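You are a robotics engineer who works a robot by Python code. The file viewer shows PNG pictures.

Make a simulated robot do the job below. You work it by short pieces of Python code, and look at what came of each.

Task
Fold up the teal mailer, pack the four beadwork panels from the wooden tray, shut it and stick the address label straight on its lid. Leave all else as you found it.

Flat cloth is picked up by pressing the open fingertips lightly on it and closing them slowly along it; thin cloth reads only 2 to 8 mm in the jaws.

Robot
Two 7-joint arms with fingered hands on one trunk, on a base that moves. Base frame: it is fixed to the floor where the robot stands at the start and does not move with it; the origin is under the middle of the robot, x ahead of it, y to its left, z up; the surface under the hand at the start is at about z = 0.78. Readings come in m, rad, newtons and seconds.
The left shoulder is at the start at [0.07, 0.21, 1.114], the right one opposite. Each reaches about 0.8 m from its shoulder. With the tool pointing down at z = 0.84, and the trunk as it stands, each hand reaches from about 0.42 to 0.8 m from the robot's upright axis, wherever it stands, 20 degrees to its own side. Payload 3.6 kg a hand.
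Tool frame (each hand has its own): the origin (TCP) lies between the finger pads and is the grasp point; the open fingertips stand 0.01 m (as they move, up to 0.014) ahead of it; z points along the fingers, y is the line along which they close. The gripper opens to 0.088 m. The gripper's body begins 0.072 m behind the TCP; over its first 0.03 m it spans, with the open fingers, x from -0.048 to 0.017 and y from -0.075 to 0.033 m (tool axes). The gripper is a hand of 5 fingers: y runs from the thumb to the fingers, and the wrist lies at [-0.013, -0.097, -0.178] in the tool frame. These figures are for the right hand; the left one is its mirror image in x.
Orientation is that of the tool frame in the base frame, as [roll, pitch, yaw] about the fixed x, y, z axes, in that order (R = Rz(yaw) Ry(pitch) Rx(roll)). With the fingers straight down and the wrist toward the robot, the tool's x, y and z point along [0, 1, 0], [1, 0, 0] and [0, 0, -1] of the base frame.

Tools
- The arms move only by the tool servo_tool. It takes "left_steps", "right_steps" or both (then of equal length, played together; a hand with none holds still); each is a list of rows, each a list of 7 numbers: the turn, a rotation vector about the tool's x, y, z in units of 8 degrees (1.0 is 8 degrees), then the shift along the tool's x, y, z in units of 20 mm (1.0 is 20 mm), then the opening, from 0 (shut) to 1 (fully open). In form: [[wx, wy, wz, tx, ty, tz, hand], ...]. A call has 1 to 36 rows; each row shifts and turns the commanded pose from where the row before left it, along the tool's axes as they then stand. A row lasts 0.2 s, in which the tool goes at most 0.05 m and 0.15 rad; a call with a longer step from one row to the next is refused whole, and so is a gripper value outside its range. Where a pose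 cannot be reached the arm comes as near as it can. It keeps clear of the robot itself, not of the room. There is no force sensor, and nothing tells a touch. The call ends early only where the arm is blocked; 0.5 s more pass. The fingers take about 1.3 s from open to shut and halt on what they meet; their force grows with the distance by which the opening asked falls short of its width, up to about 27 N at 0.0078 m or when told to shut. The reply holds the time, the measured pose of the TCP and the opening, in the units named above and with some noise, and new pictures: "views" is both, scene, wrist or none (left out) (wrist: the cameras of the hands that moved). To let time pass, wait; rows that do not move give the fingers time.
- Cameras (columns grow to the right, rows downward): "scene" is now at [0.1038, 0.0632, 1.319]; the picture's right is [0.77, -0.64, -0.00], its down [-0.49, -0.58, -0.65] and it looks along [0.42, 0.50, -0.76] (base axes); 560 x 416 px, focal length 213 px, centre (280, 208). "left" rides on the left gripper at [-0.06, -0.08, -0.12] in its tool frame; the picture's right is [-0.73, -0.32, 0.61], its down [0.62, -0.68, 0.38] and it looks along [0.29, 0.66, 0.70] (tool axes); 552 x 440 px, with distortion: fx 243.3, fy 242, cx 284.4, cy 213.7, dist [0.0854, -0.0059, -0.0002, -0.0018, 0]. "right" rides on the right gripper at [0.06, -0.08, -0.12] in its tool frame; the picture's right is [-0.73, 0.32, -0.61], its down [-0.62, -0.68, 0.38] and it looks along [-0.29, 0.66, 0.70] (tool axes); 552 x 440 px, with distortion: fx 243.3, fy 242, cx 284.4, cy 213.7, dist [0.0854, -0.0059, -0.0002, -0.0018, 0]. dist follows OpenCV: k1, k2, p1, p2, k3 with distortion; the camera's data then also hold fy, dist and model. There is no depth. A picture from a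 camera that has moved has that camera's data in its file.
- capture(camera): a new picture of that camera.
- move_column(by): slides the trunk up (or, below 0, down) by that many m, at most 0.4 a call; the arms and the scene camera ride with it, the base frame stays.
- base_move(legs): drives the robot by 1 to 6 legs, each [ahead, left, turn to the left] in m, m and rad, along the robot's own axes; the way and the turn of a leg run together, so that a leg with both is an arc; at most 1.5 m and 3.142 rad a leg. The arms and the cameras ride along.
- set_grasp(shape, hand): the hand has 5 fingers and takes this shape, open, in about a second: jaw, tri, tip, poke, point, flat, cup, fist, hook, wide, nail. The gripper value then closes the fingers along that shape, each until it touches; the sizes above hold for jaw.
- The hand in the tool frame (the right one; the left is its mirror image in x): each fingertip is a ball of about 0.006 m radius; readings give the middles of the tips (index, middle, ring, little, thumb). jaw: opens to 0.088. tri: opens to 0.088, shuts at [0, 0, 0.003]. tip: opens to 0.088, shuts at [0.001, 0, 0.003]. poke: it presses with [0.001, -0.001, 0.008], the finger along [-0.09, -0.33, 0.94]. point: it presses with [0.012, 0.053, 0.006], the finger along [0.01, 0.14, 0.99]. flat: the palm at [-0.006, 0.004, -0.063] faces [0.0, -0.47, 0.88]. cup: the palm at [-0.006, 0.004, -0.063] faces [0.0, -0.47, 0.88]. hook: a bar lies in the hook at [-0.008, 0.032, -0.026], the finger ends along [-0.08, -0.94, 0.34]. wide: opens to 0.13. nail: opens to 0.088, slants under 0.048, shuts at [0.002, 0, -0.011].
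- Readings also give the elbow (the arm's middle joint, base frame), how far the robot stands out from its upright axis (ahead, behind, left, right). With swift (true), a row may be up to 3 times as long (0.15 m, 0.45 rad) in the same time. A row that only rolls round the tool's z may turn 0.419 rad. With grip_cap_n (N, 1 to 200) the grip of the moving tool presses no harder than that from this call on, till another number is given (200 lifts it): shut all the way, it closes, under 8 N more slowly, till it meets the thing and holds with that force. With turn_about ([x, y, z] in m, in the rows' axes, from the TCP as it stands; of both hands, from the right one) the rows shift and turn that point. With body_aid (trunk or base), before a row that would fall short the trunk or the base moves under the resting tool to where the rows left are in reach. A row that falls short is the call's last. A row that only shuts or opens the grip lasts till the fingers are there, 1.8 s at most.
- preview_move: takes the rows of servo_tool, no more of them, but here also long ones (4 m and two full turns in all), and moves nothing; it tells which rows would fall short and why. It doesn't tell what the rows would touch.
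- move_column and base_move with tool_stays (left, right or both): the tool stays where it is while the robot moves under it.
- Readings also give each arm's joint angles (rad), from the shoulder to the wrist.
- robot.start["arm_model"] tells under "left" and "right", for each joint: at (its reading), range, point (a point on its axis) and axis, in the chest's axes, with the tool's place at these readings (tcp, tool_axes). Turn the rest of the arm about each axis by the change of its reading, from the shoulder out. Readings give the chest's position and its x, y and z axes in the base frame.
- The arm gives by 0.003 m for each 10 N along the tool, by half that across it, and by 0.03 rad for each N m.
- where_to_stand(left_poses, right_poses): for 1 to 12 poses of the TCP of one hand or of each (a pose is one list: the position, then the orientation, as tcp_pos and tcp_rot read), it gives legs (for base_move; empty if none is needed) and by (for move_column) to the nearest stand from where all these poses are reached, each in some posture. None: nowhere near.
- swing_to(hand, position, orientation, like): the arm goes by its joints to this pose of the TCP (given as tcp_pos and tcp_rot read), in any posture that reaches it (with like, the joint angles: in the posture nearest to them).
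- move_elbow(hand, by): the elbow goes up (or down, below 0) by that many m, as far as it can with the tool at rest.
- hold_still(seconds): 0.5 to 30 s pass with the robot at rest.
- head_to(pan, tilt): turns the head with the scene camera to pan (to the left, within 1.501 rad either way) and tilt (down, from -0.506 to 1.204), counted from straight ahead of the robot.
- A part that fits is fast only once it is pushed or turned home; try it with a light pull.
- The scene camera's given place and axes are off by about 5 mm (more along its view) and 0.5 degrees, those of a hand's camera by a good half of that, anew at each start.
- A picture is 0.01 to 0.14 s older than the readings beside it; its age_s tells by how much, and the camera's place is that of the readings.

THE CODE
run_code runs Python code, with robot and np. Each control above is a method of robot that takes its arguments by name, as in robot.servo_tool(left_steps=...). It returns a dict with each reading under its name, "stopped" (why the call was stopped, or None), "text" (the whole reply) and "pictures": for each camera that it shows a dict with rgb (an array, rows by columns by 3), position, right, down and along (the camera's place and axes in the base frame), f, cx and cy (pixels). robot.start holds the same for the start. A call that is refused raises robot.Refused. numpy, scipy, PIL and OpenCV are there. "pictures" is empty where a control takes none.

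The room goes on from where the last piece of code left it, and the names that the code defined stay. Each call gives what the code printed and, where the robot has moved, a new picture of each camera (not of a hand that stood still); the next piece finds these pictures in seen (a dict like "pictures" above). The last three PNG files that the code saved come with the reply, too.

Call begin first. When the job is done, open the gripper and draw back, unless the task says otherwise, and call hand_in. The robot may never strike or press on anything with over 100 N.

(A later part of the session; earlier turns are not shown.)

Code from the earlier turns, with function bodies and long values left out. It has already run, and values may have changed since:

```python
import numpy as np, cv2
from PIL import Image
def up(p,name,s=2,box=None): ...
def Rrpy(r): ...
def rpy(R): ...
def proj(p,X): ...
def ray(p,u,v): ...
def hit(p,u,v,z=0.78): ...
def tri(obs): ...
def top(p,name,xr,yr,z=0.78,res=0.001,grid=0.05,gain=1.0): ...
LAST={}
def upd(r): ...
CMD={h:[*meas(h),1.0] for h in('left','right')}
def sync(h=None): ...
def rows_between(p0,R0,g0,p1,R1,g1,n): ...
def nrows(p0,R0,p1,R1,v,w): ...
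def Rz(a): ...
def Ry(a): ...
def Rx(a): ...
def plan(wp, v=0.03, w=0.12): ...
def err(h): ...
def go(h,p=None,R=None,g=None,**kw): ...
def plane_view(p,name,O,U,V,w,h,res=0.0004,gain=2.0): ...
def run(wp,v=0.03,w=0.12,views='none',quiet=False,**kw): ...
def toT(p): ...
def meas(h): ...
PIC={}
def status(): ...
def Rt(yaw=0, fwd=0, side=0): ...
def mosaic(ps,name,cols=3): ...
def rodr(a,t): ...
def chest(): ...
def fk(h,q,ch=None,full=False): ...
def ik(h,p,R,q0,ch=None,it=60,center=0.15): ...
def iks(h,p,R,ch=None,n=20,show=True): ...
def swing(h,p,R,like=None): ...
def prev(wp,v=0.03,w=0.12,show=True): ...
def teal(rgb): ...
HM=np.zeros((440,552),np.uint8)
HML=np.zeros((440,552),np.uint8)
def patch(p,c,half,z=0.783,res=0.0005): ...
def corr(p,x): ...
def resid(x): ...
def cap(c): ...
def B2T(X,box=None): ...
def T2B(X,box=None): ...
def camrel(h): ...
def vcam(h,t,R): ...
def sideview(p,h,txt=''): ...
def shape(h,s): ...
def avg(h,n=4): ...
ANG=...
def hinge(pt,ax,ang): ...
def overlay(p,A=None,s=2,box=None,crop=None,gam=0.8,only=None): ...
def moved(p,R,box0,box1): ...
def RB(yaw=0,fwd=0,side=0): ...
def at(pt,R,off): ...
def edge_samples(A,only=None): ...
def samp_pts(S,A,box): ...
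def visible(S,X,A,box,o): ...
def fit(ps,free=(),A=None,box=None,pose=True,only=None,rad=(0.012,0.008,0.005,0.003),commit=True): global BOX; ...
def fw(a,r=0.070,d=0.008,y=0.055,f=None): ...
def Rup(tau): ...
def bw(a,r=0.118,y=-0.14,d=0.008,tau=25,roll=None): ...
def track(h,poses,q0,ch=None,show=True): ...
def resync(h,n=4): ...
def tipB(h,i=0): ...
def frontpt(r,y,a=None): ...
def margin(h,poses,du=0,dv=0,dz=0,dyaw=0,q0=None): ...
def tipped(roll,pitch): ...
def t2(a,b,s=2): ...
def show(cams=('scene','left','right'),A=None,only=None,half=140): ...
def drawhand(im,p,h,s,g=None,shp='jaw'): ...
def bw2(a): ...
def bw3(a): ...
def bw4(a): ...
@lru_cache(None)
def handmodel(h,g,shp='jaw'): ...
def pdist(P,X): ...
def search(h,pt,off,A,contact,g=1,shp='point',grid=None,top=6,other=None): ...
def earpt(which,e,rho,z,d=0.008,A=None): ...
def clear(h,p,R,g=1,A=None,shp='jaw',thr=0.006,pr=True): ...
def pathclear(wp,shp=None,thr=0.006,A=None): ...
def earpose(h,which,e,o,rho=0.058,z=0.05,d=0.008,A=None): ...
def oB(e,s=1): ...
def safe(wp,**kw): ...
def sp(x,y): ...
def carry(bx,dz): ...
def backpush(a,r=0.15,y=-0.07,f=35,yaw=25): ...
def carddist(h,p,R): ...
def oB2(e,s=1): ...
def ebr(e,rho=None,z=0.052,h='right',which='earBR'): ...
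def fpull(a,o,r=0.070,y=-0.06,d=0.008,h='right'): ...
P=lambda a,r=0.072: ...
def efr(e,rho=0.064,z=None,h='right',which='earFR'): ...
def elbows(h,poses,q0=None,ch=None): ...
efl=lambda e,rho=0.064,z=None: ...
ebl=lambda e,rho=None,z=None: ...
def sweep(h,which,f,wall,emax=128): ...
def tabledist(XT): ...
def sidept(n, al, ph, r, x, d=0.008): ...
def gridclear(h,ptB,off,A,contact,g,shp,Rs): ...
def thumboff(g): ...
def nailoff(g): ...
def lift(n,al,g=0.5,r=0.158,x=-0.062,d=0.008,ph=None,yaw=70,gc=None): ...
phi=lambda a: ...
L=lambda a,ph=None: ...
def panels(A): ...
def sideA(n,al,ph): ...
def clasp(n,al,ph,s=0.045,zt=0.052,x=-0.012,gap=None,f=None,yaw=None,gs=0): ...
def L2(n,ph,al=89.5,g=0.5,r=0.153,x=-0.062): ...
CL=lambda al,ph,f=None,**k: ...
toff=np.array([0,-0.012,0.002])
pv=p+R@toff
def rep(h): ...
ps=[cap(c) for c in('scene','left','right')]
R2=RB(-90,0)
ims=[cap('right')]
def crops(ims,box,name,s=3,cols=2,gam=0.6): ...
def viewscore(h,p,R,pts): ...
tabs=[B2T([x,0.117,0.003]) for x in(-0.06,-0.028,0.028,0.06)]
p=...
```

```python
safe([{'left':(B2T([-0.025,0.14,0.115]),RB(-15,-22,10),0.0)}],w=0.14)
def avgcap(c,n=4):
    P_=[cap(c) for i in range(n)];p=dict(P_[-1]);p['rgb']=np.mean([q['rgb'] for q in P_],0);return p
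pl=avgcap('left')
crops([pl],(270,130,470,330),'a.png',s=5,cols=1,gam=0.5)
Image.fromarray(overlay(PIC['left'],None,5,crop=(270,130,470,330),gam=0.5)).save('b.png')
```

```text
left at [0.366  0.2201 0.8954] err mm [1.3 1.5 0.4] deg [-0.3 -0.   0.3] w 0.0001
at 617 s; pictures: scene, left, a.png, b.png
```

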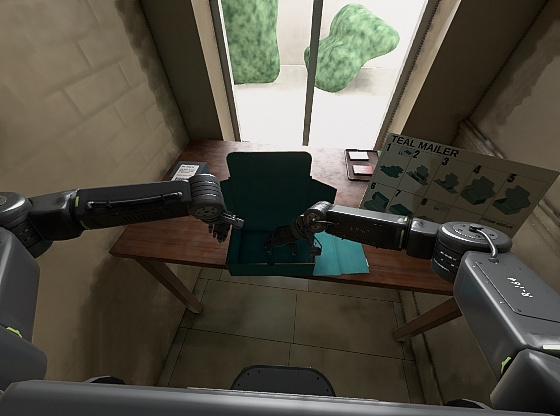

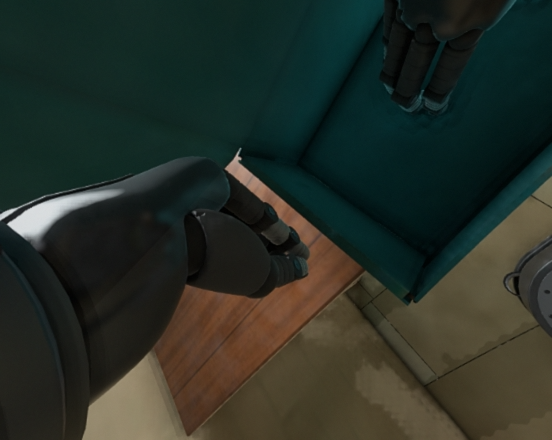

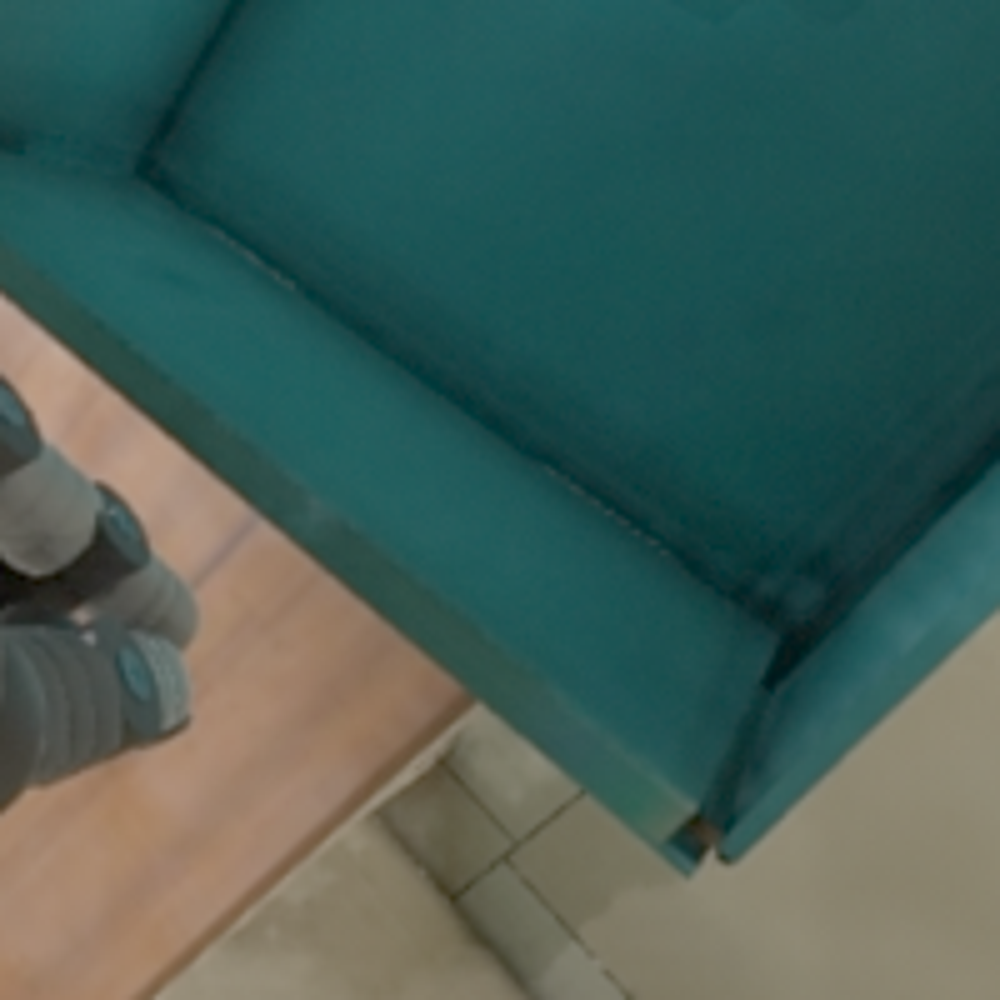

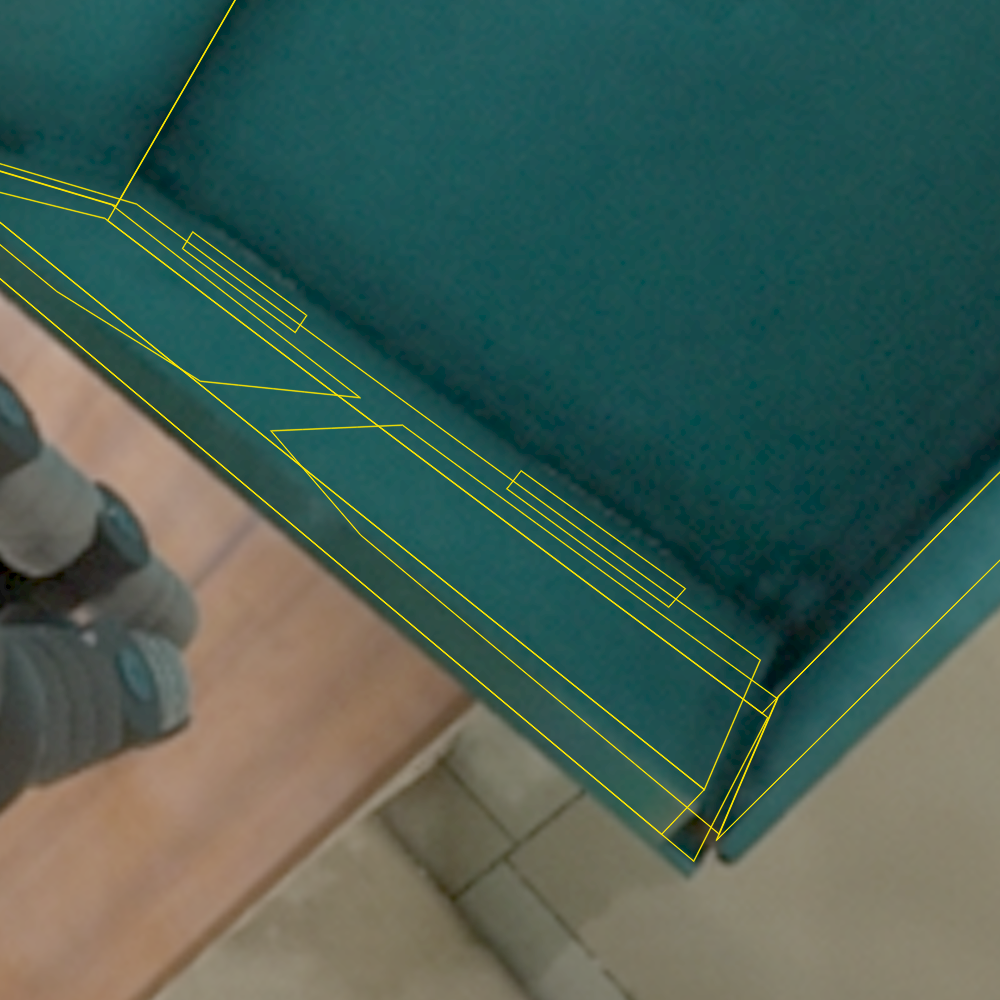

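```python
ANG.update(sideA('L',88,176))
Rl=RB(-82,46)
def supL(y,z=0.024): return at(B2T([0.0,y,z]),Rl,np.array([0.009,0.006,0.003])),Rl,0.0
wp=[{'left':(B2T([-0.02,0.2,0.12]),RB(-50,10,0),0.0)},{'left':(supL(0.17)[0]+[0,0,0.03],Rl,0.0)},{'left':supL(0.15)},{'left':supL(0.136),'v':0.008}]
pathclear(wp,thr=0.008)
safe(wp,w=0.14);rep('left')
p,R,_=CMD['right']
safe([{'right':(p+[0,0,0.02],None,None),'v':0.01},{'right':(B2T([-0.008,-0.005,0.03]),RB(90,0),None)}])
shape('right','wide');print(LAST['right_fingertips']);rep('right')
ps=[cap(c) for c in('scene','left','right')]
fit(ps,['sideL','front','back','lid'],commit=False);show()
```

```text
left 20 {'index-sideL': (2, 19), 'middle-sideL': (3, 19), 'index-earFL': (7, 19), 'ring-sideL': (7, 19), 'index-stripL': (8, 19)}
left at [0.3798 0.2237 0.8021] err mm [0.2 2.  0.3] deg [ 0.   0.  -0.1] w 0.0001
w 0.0001 [-0.0066  0.1409  0.0254] [-0.0139  0.1396  0.0196] [0.0009 0.1401 0.0221] [0.0139 0.1444 0.0247]
right at [0.4033 0.0776 0.8102] err mm [1.8 0.4 0.2] deg [-0.1 -0.1 -0.1] w 0.0641
[[0.0048, 0.0688, -0.0129], [-0.0088, 0.0678, -0.0093], [-0.0229, 0.0685, -0.0118], [-0.038, 0.063, -0.0286], [-0.0003, -0.0699, -0.0124]]
w 0.1288 [-0.0057 -0.0752  0.043 ] [-0.0106  0.0636  0.0435] [0.003  0.0625 0.04  ] [0.0171 0.0632 0.0425]
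fit [0.4065 0.0841] 7.72 {'sideL': np.float64(84.3), 'front': np.float64(88.2), 'back': np.float64(85.8), 'lid': np.float64(2.9)} n [241, 111, 71] med 0.47
at 624 s; pictures: scene, right, left, a.png, b.png, c.png
```

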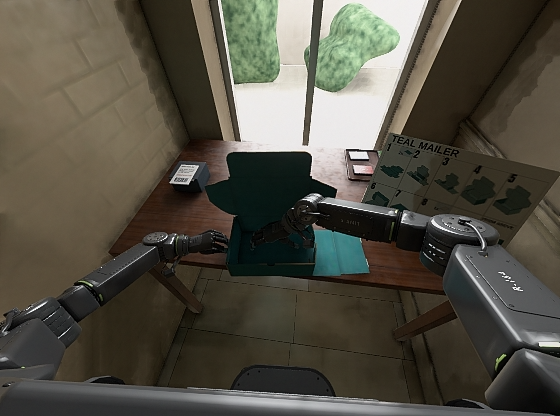

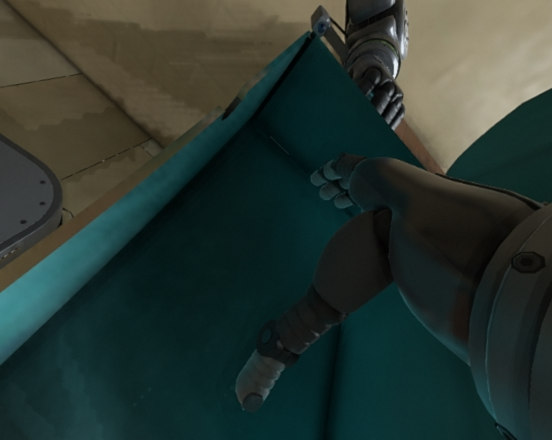

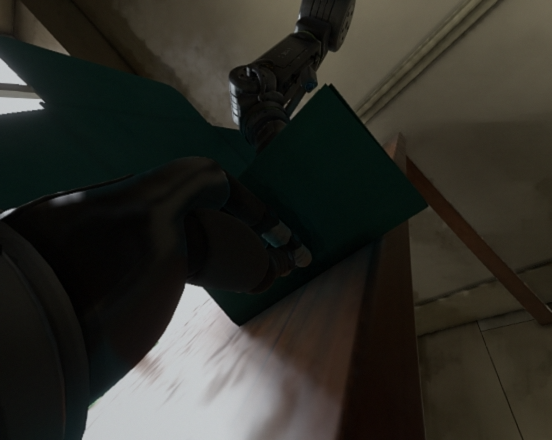

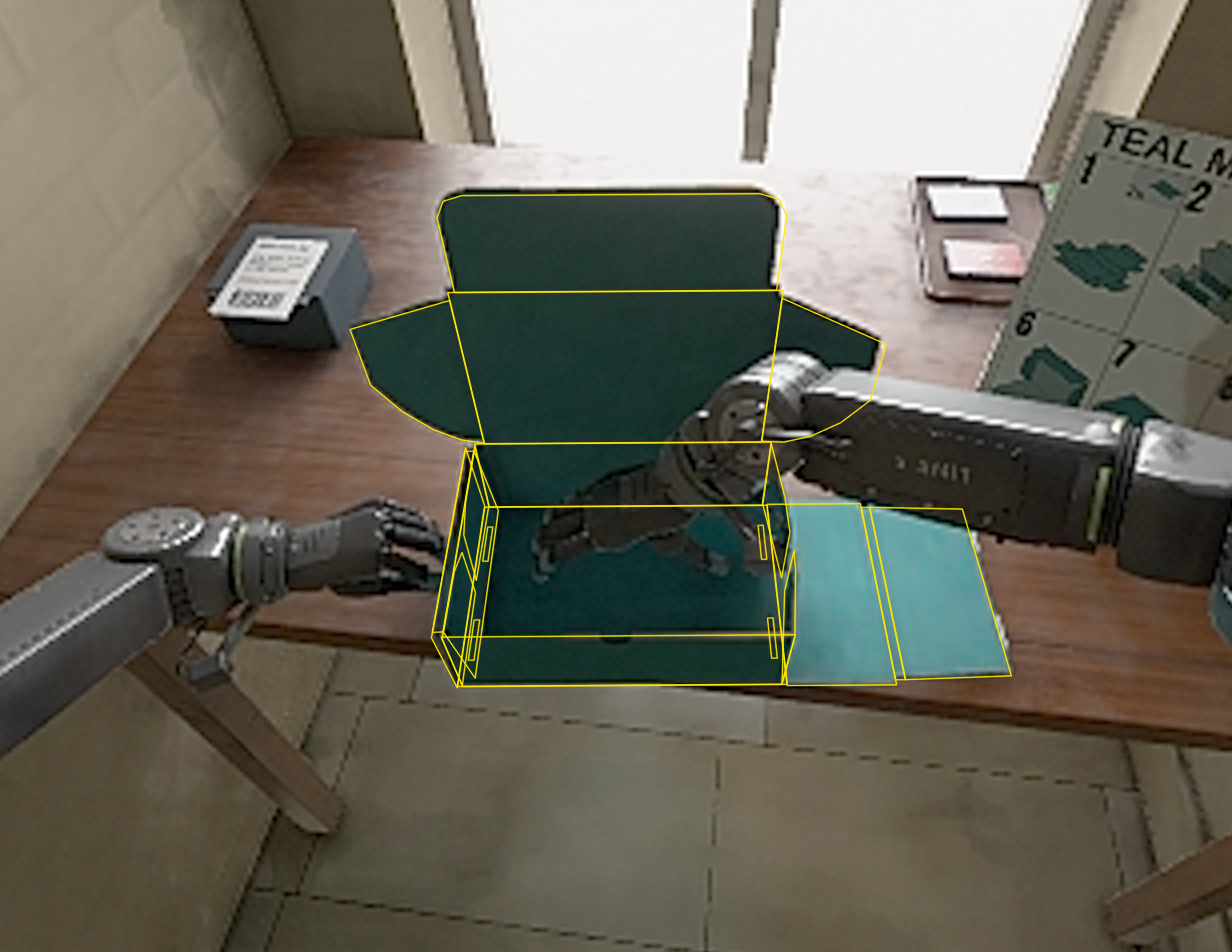

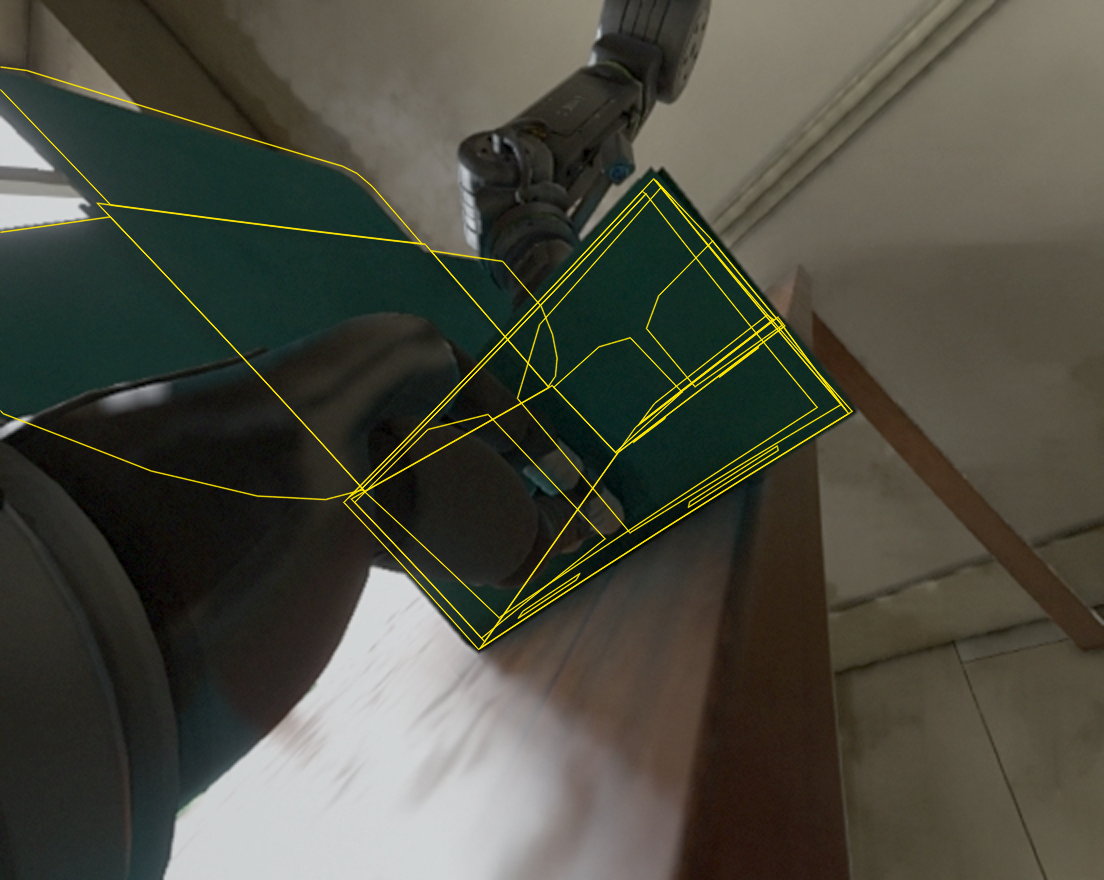

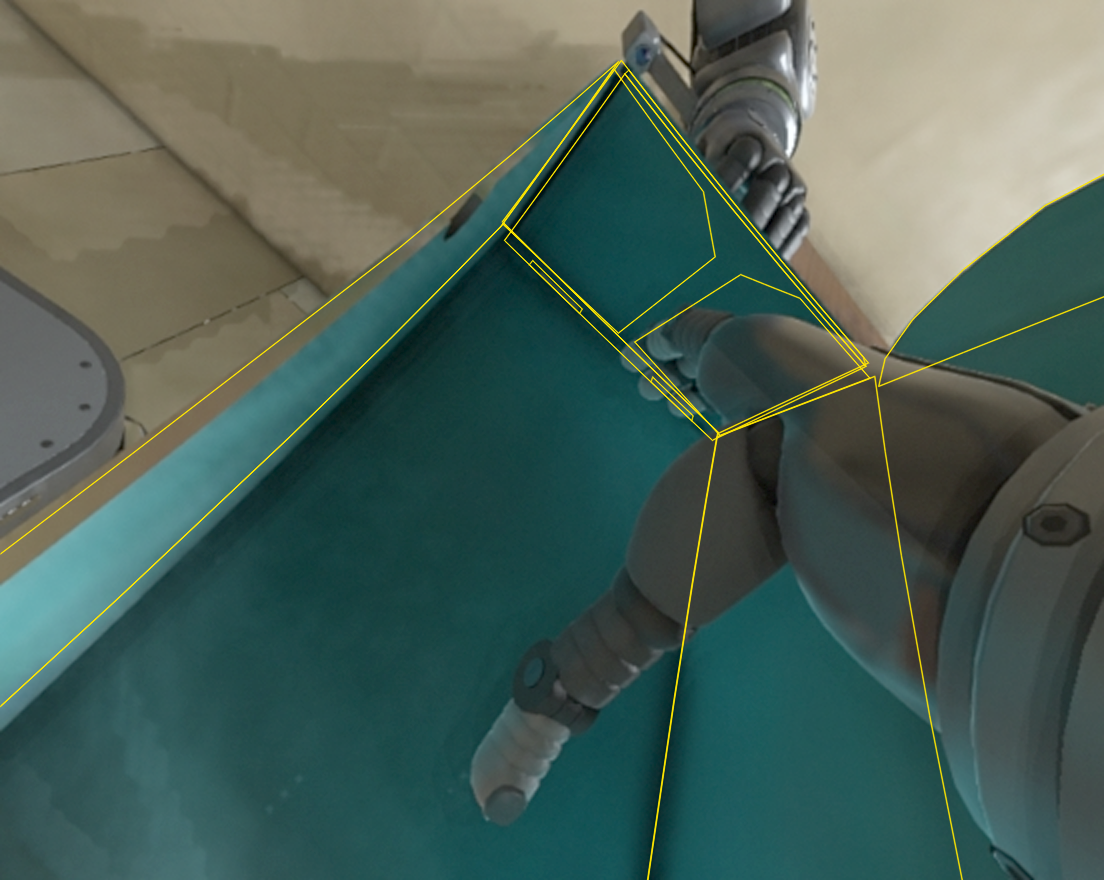

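```python
Rr=RB(90,1)
safe([{'right':(B2T([-0.008,0.018,0.004]),Rr,None),'left':supL(0.131)}],v=0.012)
ims=[]
for y in(0.029,0.034,0.038,0.042):
    safe([{'right':(B2T([-0.008,y,0.004]),Rr,None),'left':supL(0.130),'n':3}],v=0.005);rep('right');rep('left');ims.append(cap('right'))
crops(ims,(230,20,440,210),'a.png')
```

```text
left at [0.3815 0.2184 0.8031] err mm [1.2 1.7 1.3] deg [ 0.   0.  -0.1] w 0.0001
right at [0.3999 0.0994 0.7824] err mm [ 1.6 -0.6 -1.6] deg [-0.4  0.2 -0.2] w 0.1301
left at [0.3827 0.2182 0.8023] err mm [2.3 2.6 0.5] deg [ 0.   0.  -0.1] w 0.0001
right at [0.3985 0.1104 0.7816] err mm [ 1.7 -0.5 -2.4] deg [-0.4  0.2 -0.2] w 0.1301
w 0.1301 [-0.0061 -0.0436  0.0144] [-0.0111  0.0982  0.0154] [0.0025 0.0993 0.0133] [0.017  0.0989 0.0168]
w 0.0001 [-0.0045  0.1351  0.0256] [-0.0118  0.1338  0.0198] [0.0031 0.1343 0.0223] [0.016  0.1386 0.0249]
left at [0.3827 0.2182 0.8024] err mm [2.3 2.6 0.6] deg [ 0.   0.  -0.1] w 0.0001
right at [0.3973 0.1148 0.7832] err mm [ 1.2 -1.  -0.8] deg [-0.2  0.1 -0.5] w 0.1301
w 0.1301 [-0.0071 -0.0391  0.0158] [-0.0113  0.1027  0.0172] [0.0023 0.1037 0.0151] [0.0168 0.1033 0.0187]
w 0.0001 [-0.0045  0.1351  0.0257] [-0.0118  0.1338  0.0199] [0.0031 0.1343 0.0224] [0.016  0.1386 0.025 ]
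left at [0.3817 0.2196 0.8016] err mm [ 1.3  3.9 -0.2] deg [-0.3 -0.1  0.2] w 0.0001
right at [0.3964 0.1183 0.783 ] err mm [ 0.9 -1.5 -1. ] deg [ 0.1  0.1 -0.3] w 0.1298
w 0.1298 [-0.0073 -0.0356  0.0153] [-0.012   0.1062  0.0173] [0.0014 0.1057 0.0136] [0.0161 0.1069 0.0188]
w 0.0001 [-0.0052  0.1366  0.0249] [-0.0125  0.1353  0.0191] [0.0021 0.1368 0.0212] [0.0152 0.1402 0.0242]
left at [0.3811 0.2205 0.8028] err mm [0.7 4.8 1. ] deg [-0.3 -0.   0.2] w 0.0001
right at [0.3962 0.1202 0.7839] err mm [ 1.2 -3.6 -0.1] deg [ 0.3  0.  -0.4] w 0.1292
w 0.1292 [-0.0075 -0.0337  0.0158] [-0.0118  0.1081  0.0186] [0.0025 0.108  0.016 ] [0.0163 0.1086 0.0201]
w 0.0001 [-0.007   0.1378  0.025 ] [-0.013   0.1362  0.0203] [0.0022 0.139  0.0222] [0.0148 0.1412 0.0254]
at 631 s; pictures: scene, right, a.png
```

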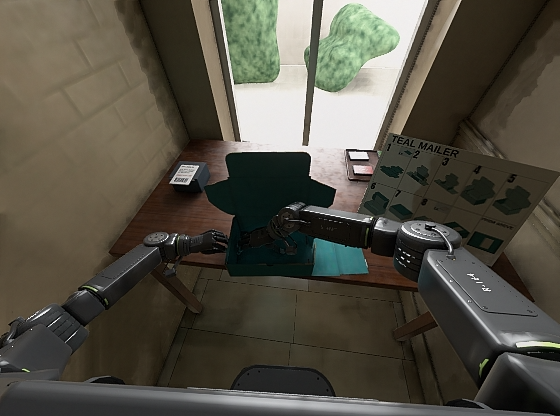

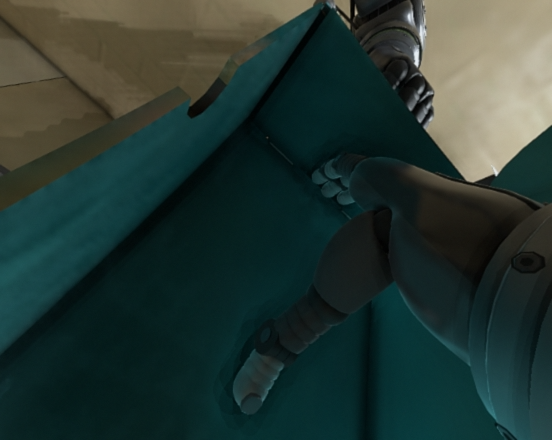

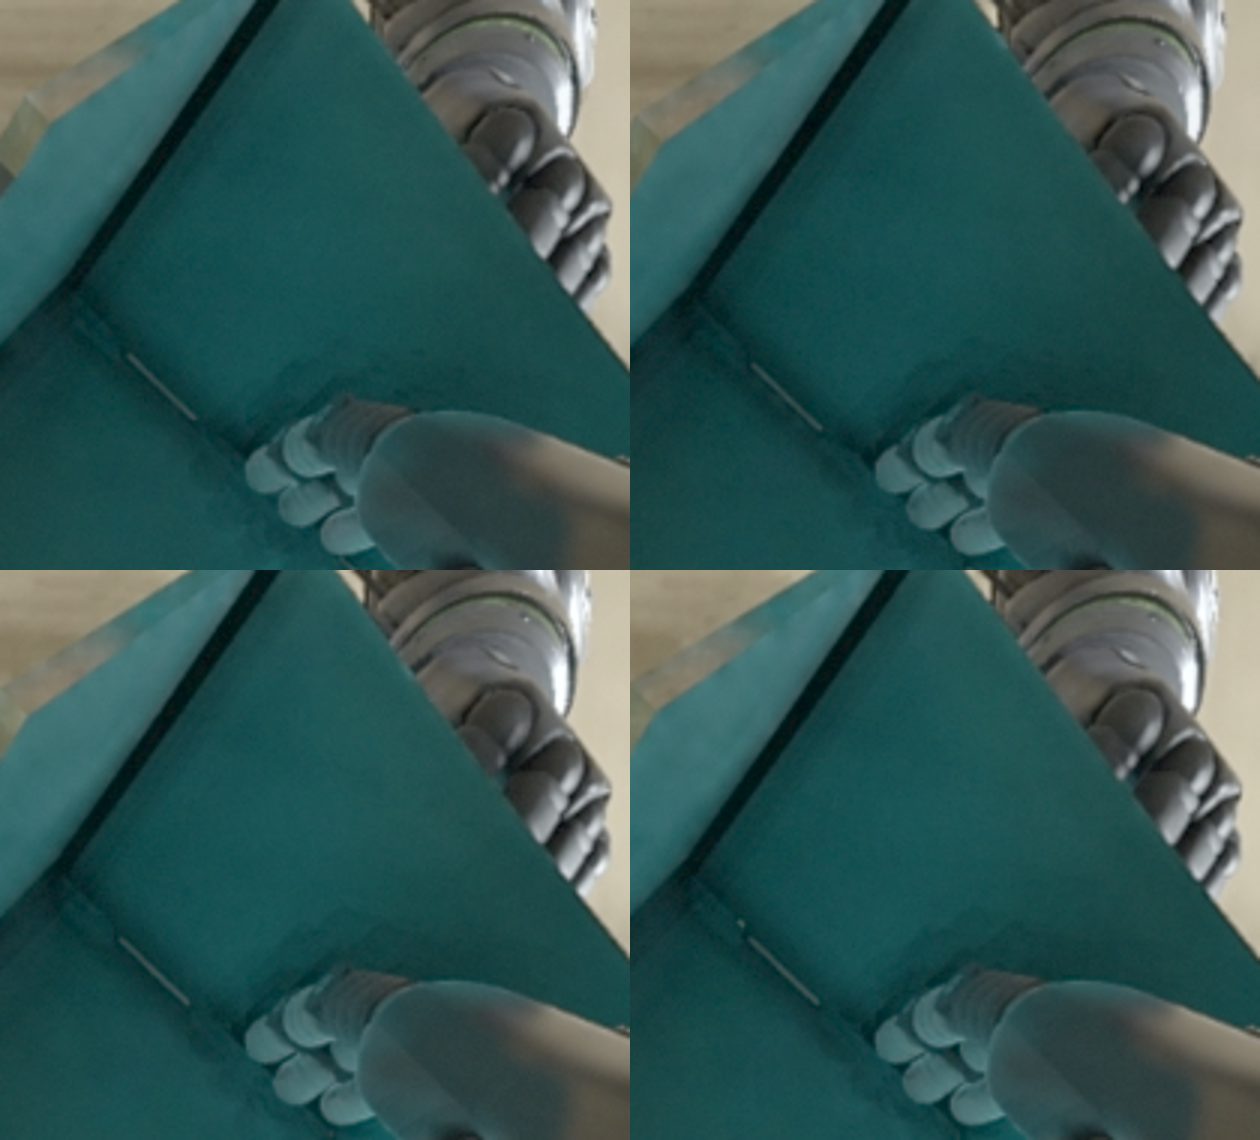

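```python
ims=[]
for y,yl in((0.044,0.128),(0.046,0.126)):
    safe([{'right':(B2T([-0.008,y,0.0045]),Rr,None),'left':supL(yl),'n':3}],v=0.005);rep('right');rep('left');ims.append(cap('right'))
crops(ims,(230,90,350,210),'a.png',s=5)
```

```text
left at [0.381  0.2184 0.8035] err mm [0.2 4.7 1.7] deg [-0.2 -0.   0.2] w 0.0001
right at [0.3977 0.1219 0.7825] err mm [ 3.  -3.9 -2. ] deg [-0.1  0.1 -0.6] w 0.1303
w 0.1303 [-0.0059 -0.0322  0.0149] [-0.0095  0.1092  0.0151] [0.0044 0.1089 0.0156] [0.0182 0.1101 0.0181]
w 0.0001 [-0.0074  0.1345  0.0248] [-0.0135  0.1342  0.021 ] [0.0002 0.1383 0.0214] [0.0138 0.1426 0.0225]
left at [0.3808 0.2181 0.8027] err mm [-0.2  6.4  0.9] deg [-0.2 -0.1  0.1] w 0.0001
right at [0.3974 0.1245 0.7825] err mm [ 3.  -3.2 -2. ] deg [ 0.1  0.1 -0.6] w 0.1293
w 0.1293 [-0.0059 -0.0295  0.0148] [-0.0095  0.1125  0.0161] [0.0043 0.1136 0.0151] [0.0184 0.1128 0.0183]
w 0.0001 [-0.0077  0.1343  0.024 ] [-0.0137  0.134   0.0202] [-0.0005  0.139   0.0176] [0.0136 0.1423 0.0217]
at 635 s; pictures: scene, right, left, a.png
```

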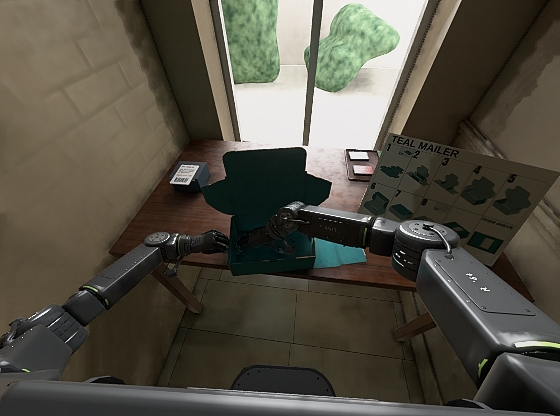

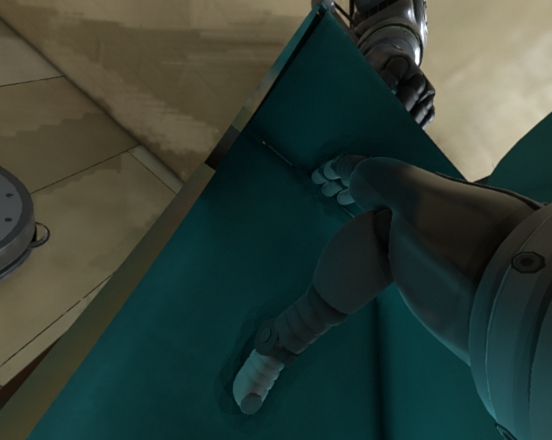

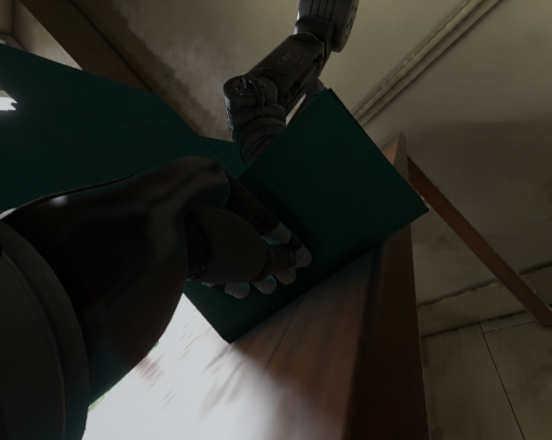

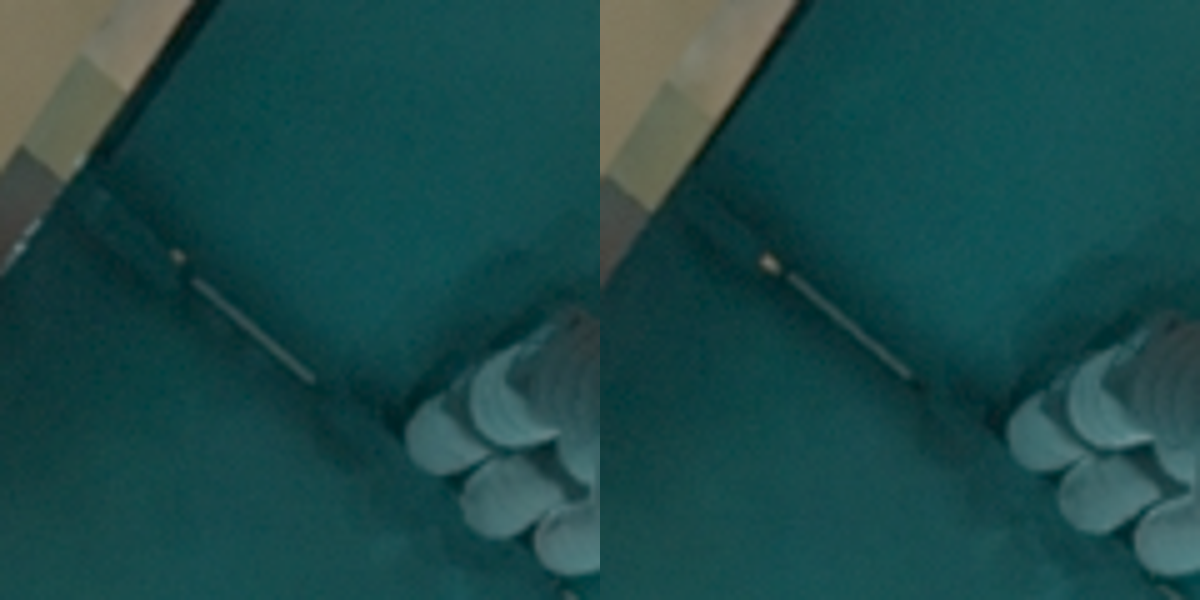

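```python
ps=[cap(c) for c in('scene','left','right')]
a,b=fit(ps,['sideL','front','back','lid'],box={'c':np.array([0.413,0.086]),'yaw':12},commit=False)
ims=[avgcap('right')]
safe([{'right':(B2T([-0.008,0.0485,0.0045]),Rr,None),'left':supL(0.1245),'n':5}],v=0.005);rep('right');rep('left');ims.append(avgcap('right'))
crops(ims,(230,0,440,230),'a.png',s=3)
crops(ims,(240,120,320,190),'b.png',s=8,gam=0.5)
```

```text
fit [0.4231 0.0916] 13.04 {'sideL': np.float64(84.9), 'front': np.float64(84.5), 'back': np.float64(88.7), 'lid': np.float64(0.2)} n [238, 48, 108] med 0.63
left at [0.3805 0.2168 0.8035] err mm [-0.7  6.6  1.7] deg [-0.1 -0.1  0.2] w 0.0001
right at [0.3958 0.1244 0.7831] err mm [ 1.7 -5.8 -1.4] deg [ 0.2  0.1 -0.8] w 0.13
w 0.13 [-0.0078 -0.0295  0.0151] [-0.0112  0.1122  0.0174] [0.0029 0.1108 0.0146] [0.017  0.1127 0.0191]
w 0.0001 [-0.0081  0.133   0.0248] [-0.0142  0.1327  0.021 ] [-0.0005  0.1382  0.0195] [0.0131 0.1411 0.0225]
at 636 s; pictures: scene, a.png, b.png
```

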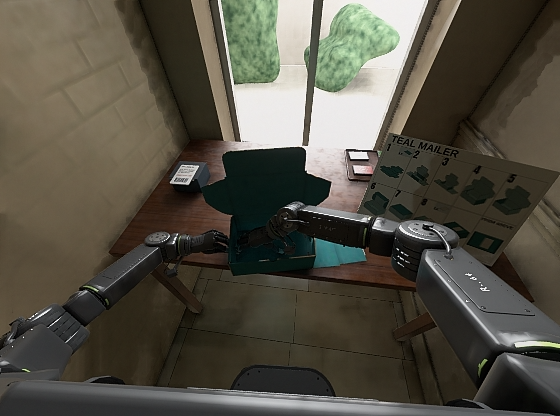

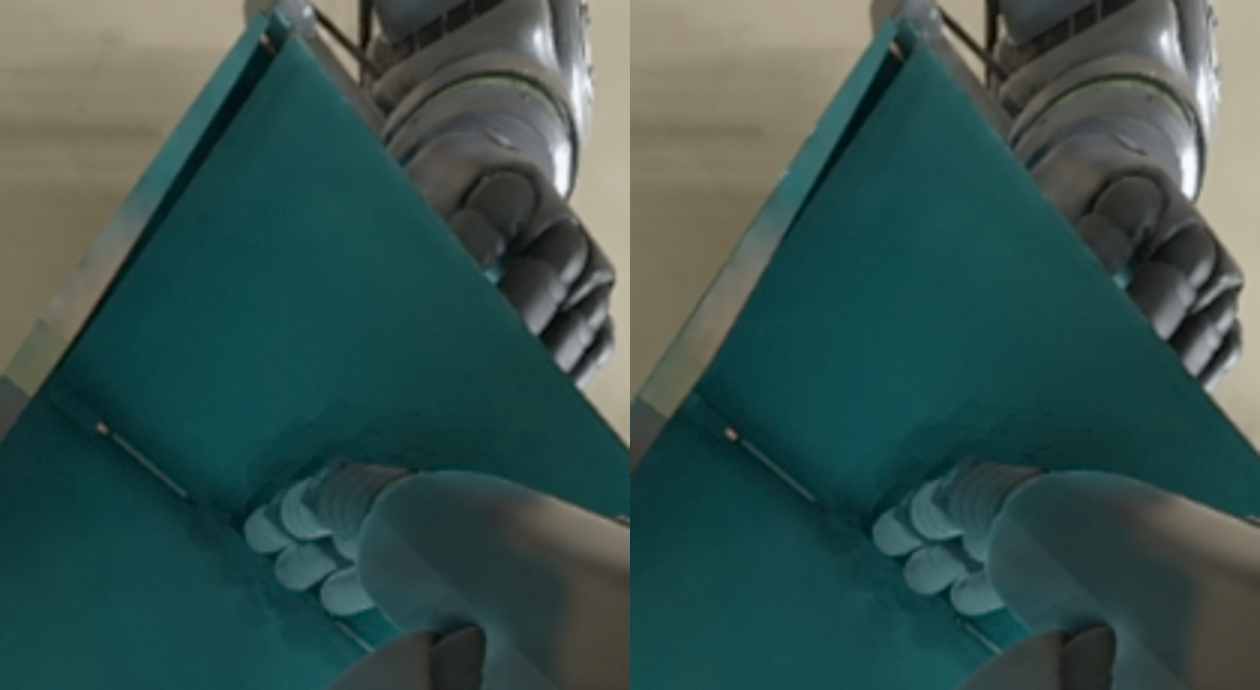

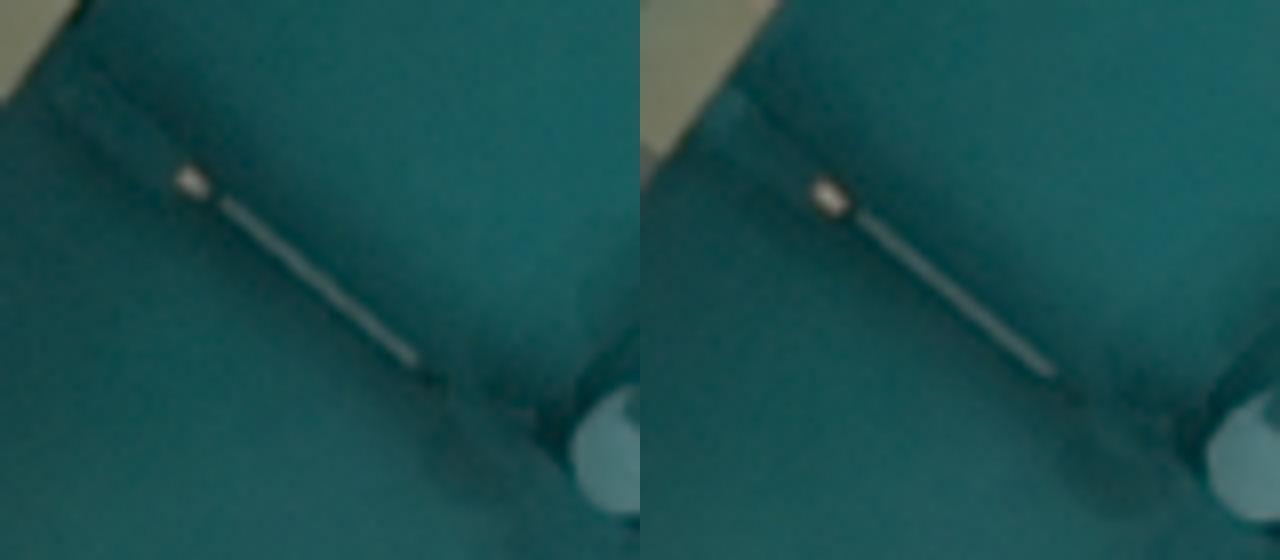

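```python
ims=[]
for y,z in((0.047,0.002),(0.046,-0.001)):
    safe([{'right':(B2T([-0.008,y,z]),Rr,None),'left':supL(0.1255),'n':3}],v=0.005);rep('right');ims.append(avgcap('right'))
crops(ims,(230,0,440,230),'a.png',s=3)
crops(ims,(240,120,320,190),'b.png',s=8,gam=0.5)
```

```text
left at [0.3804 0.2173 0.8035] err mm [-0.6  6.1  1.7] deg [-0.1 -0.1  0.3] w 0.0001
right at [0.3969 0.1235 0.7812] err mm [ 2.6 -5.3 -0.8] deg [ 0.4  0.2 -0.8] w 0.1301
w 0.1301 [-0.0068 -0.0306  0.013 ] [-0.0111  0.1124  0.0153] [0.004  0.1131 0.0138] [0.018  0.1116 0.0174]
left at [0.3821 0.2172 0.805 ] err mm [1.1 6.  3.2] deg [-0.1 -0.1  0.3] w 0.0001
right at [0.3975 0.1229 0.7801] err mm [ 3.  -4.8  1.1] deg [ 0.6  0.1 -0.6] w 0.1297
w 0.1297 [-0.0061 -0.0313  0.0116] [-0.0096  0.1117  0.014 ] [0.0037 0.1115 0.0142] [0.0182 0.111  0.0166]
at 638 s; pictures: scene, right, a.png, b.png
```

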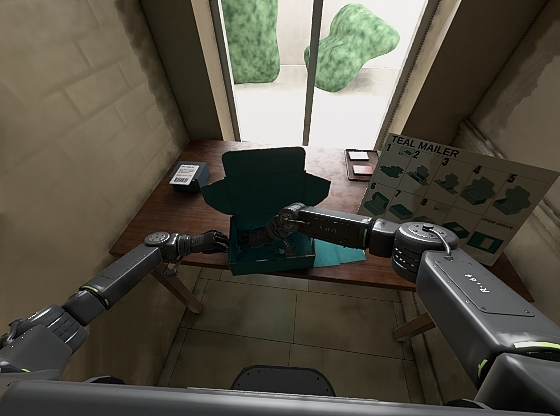

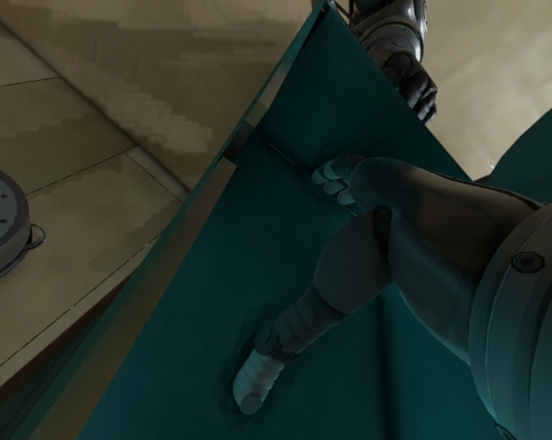

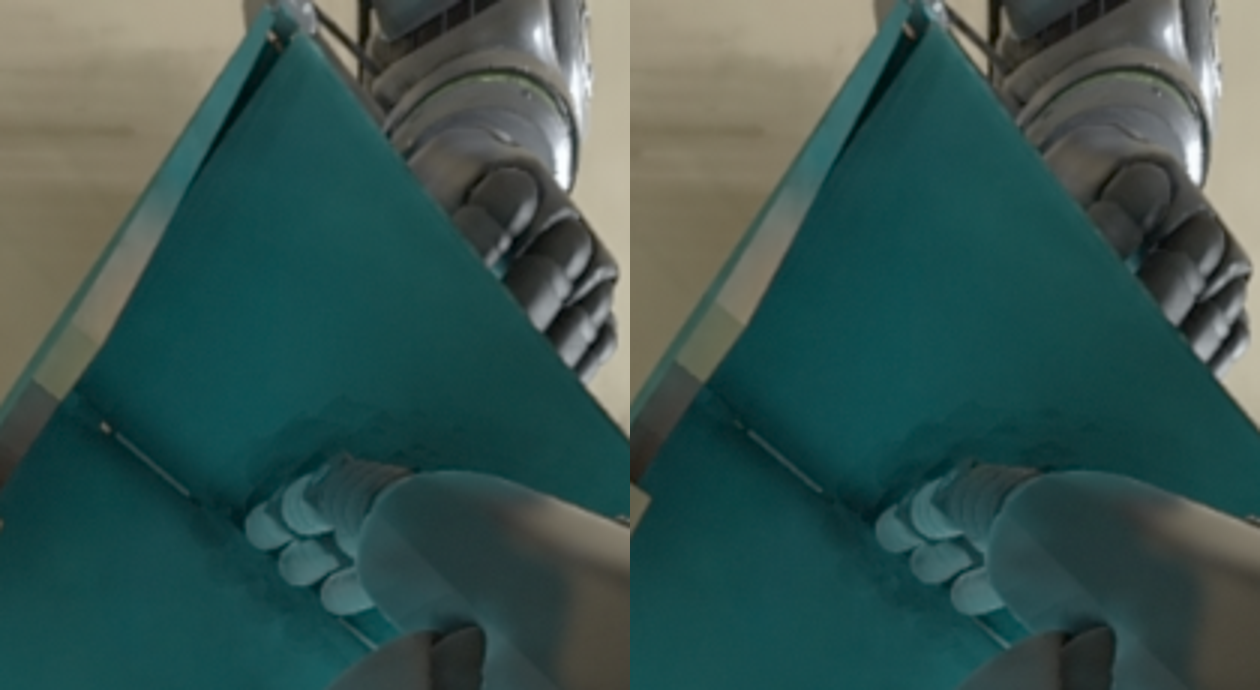

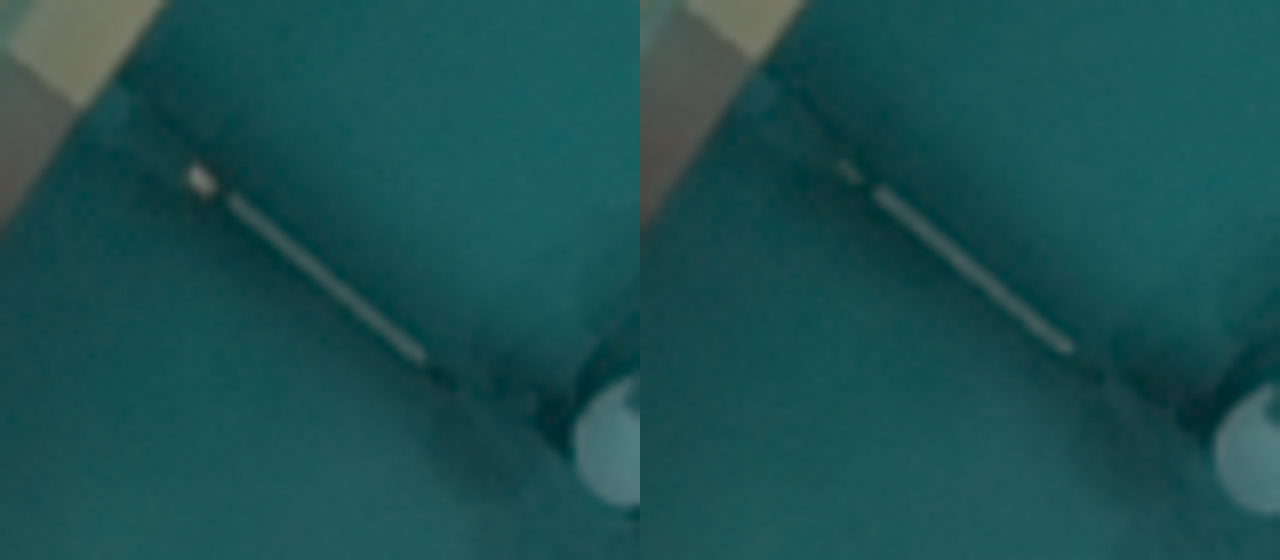

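```python
ims=[]
for y,yl in((0.042,0.129),(0.037,0.133),(0.028,0.145)):
    safe([{'right':(B2T([-0.008,y,0.0]),Rr,None),'left':supL(yl),'n':3}],v=0.006);ims.append(avgcap('right'))
ps=[cap(c) for c in('scene','left','right')]
a,b=fit(ps,['sideL','front','back','lid'],box={'c':np.array([0.424,0.092]),'yaw':14},commit=True)
crops(ims,(230,0,440,230),'a.png',s=3,cols=3)
crops(ims,(240,110,320,190),'b.png',s=6,gam=0.5,cols=3)
Image.fromarray(overlay(ps[2],None,4,crop=(230,0,480,220),gam=0.6)).save('c.png')
```

```text
left at [0.381  0.2176 0.8032] err mm [0.4 2.9 1.4] deg [-0.1 -0.   0.1] w 0.0001
right at [0.3957 0.122  0.7803] err mm [ 0.7 -1.8  0.3] deg [ 0.   0.1 -0.7] w 0.1298
left at [0.381  0.2202 0.8029] err mm [1.  1.5 1.1] deg [-0.3 -0.  -0.2] w 0.0001
right at [0.3955 0.1189 0.7782] err mm [-0.2  0.  -1.8] deg [-0.3  0.1 -0.2] w 0.1298
left at [0.3791 0.2319 0.801 ] err mm [ 0.7  1.4 -0.8] deg [-0.3 -0.  -0.2] w 0.0001
right at [0.3993 0.11   0.7793] err mm [ 2.4  0.1 -0.7] deg [-0.4  0.1 -0.3] w 0.1297
fit [0.4214 0.0891] 14.46 {'sideL': np.float64(84.4), 'front': np.float64(90.2), 'back': np.float64(85.1), 'lid': np.float64(4.1)} n [240, 48, 113] med 0.54
at 644 s; pictures: scene, right, left, a.png, b.png, c.png
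```

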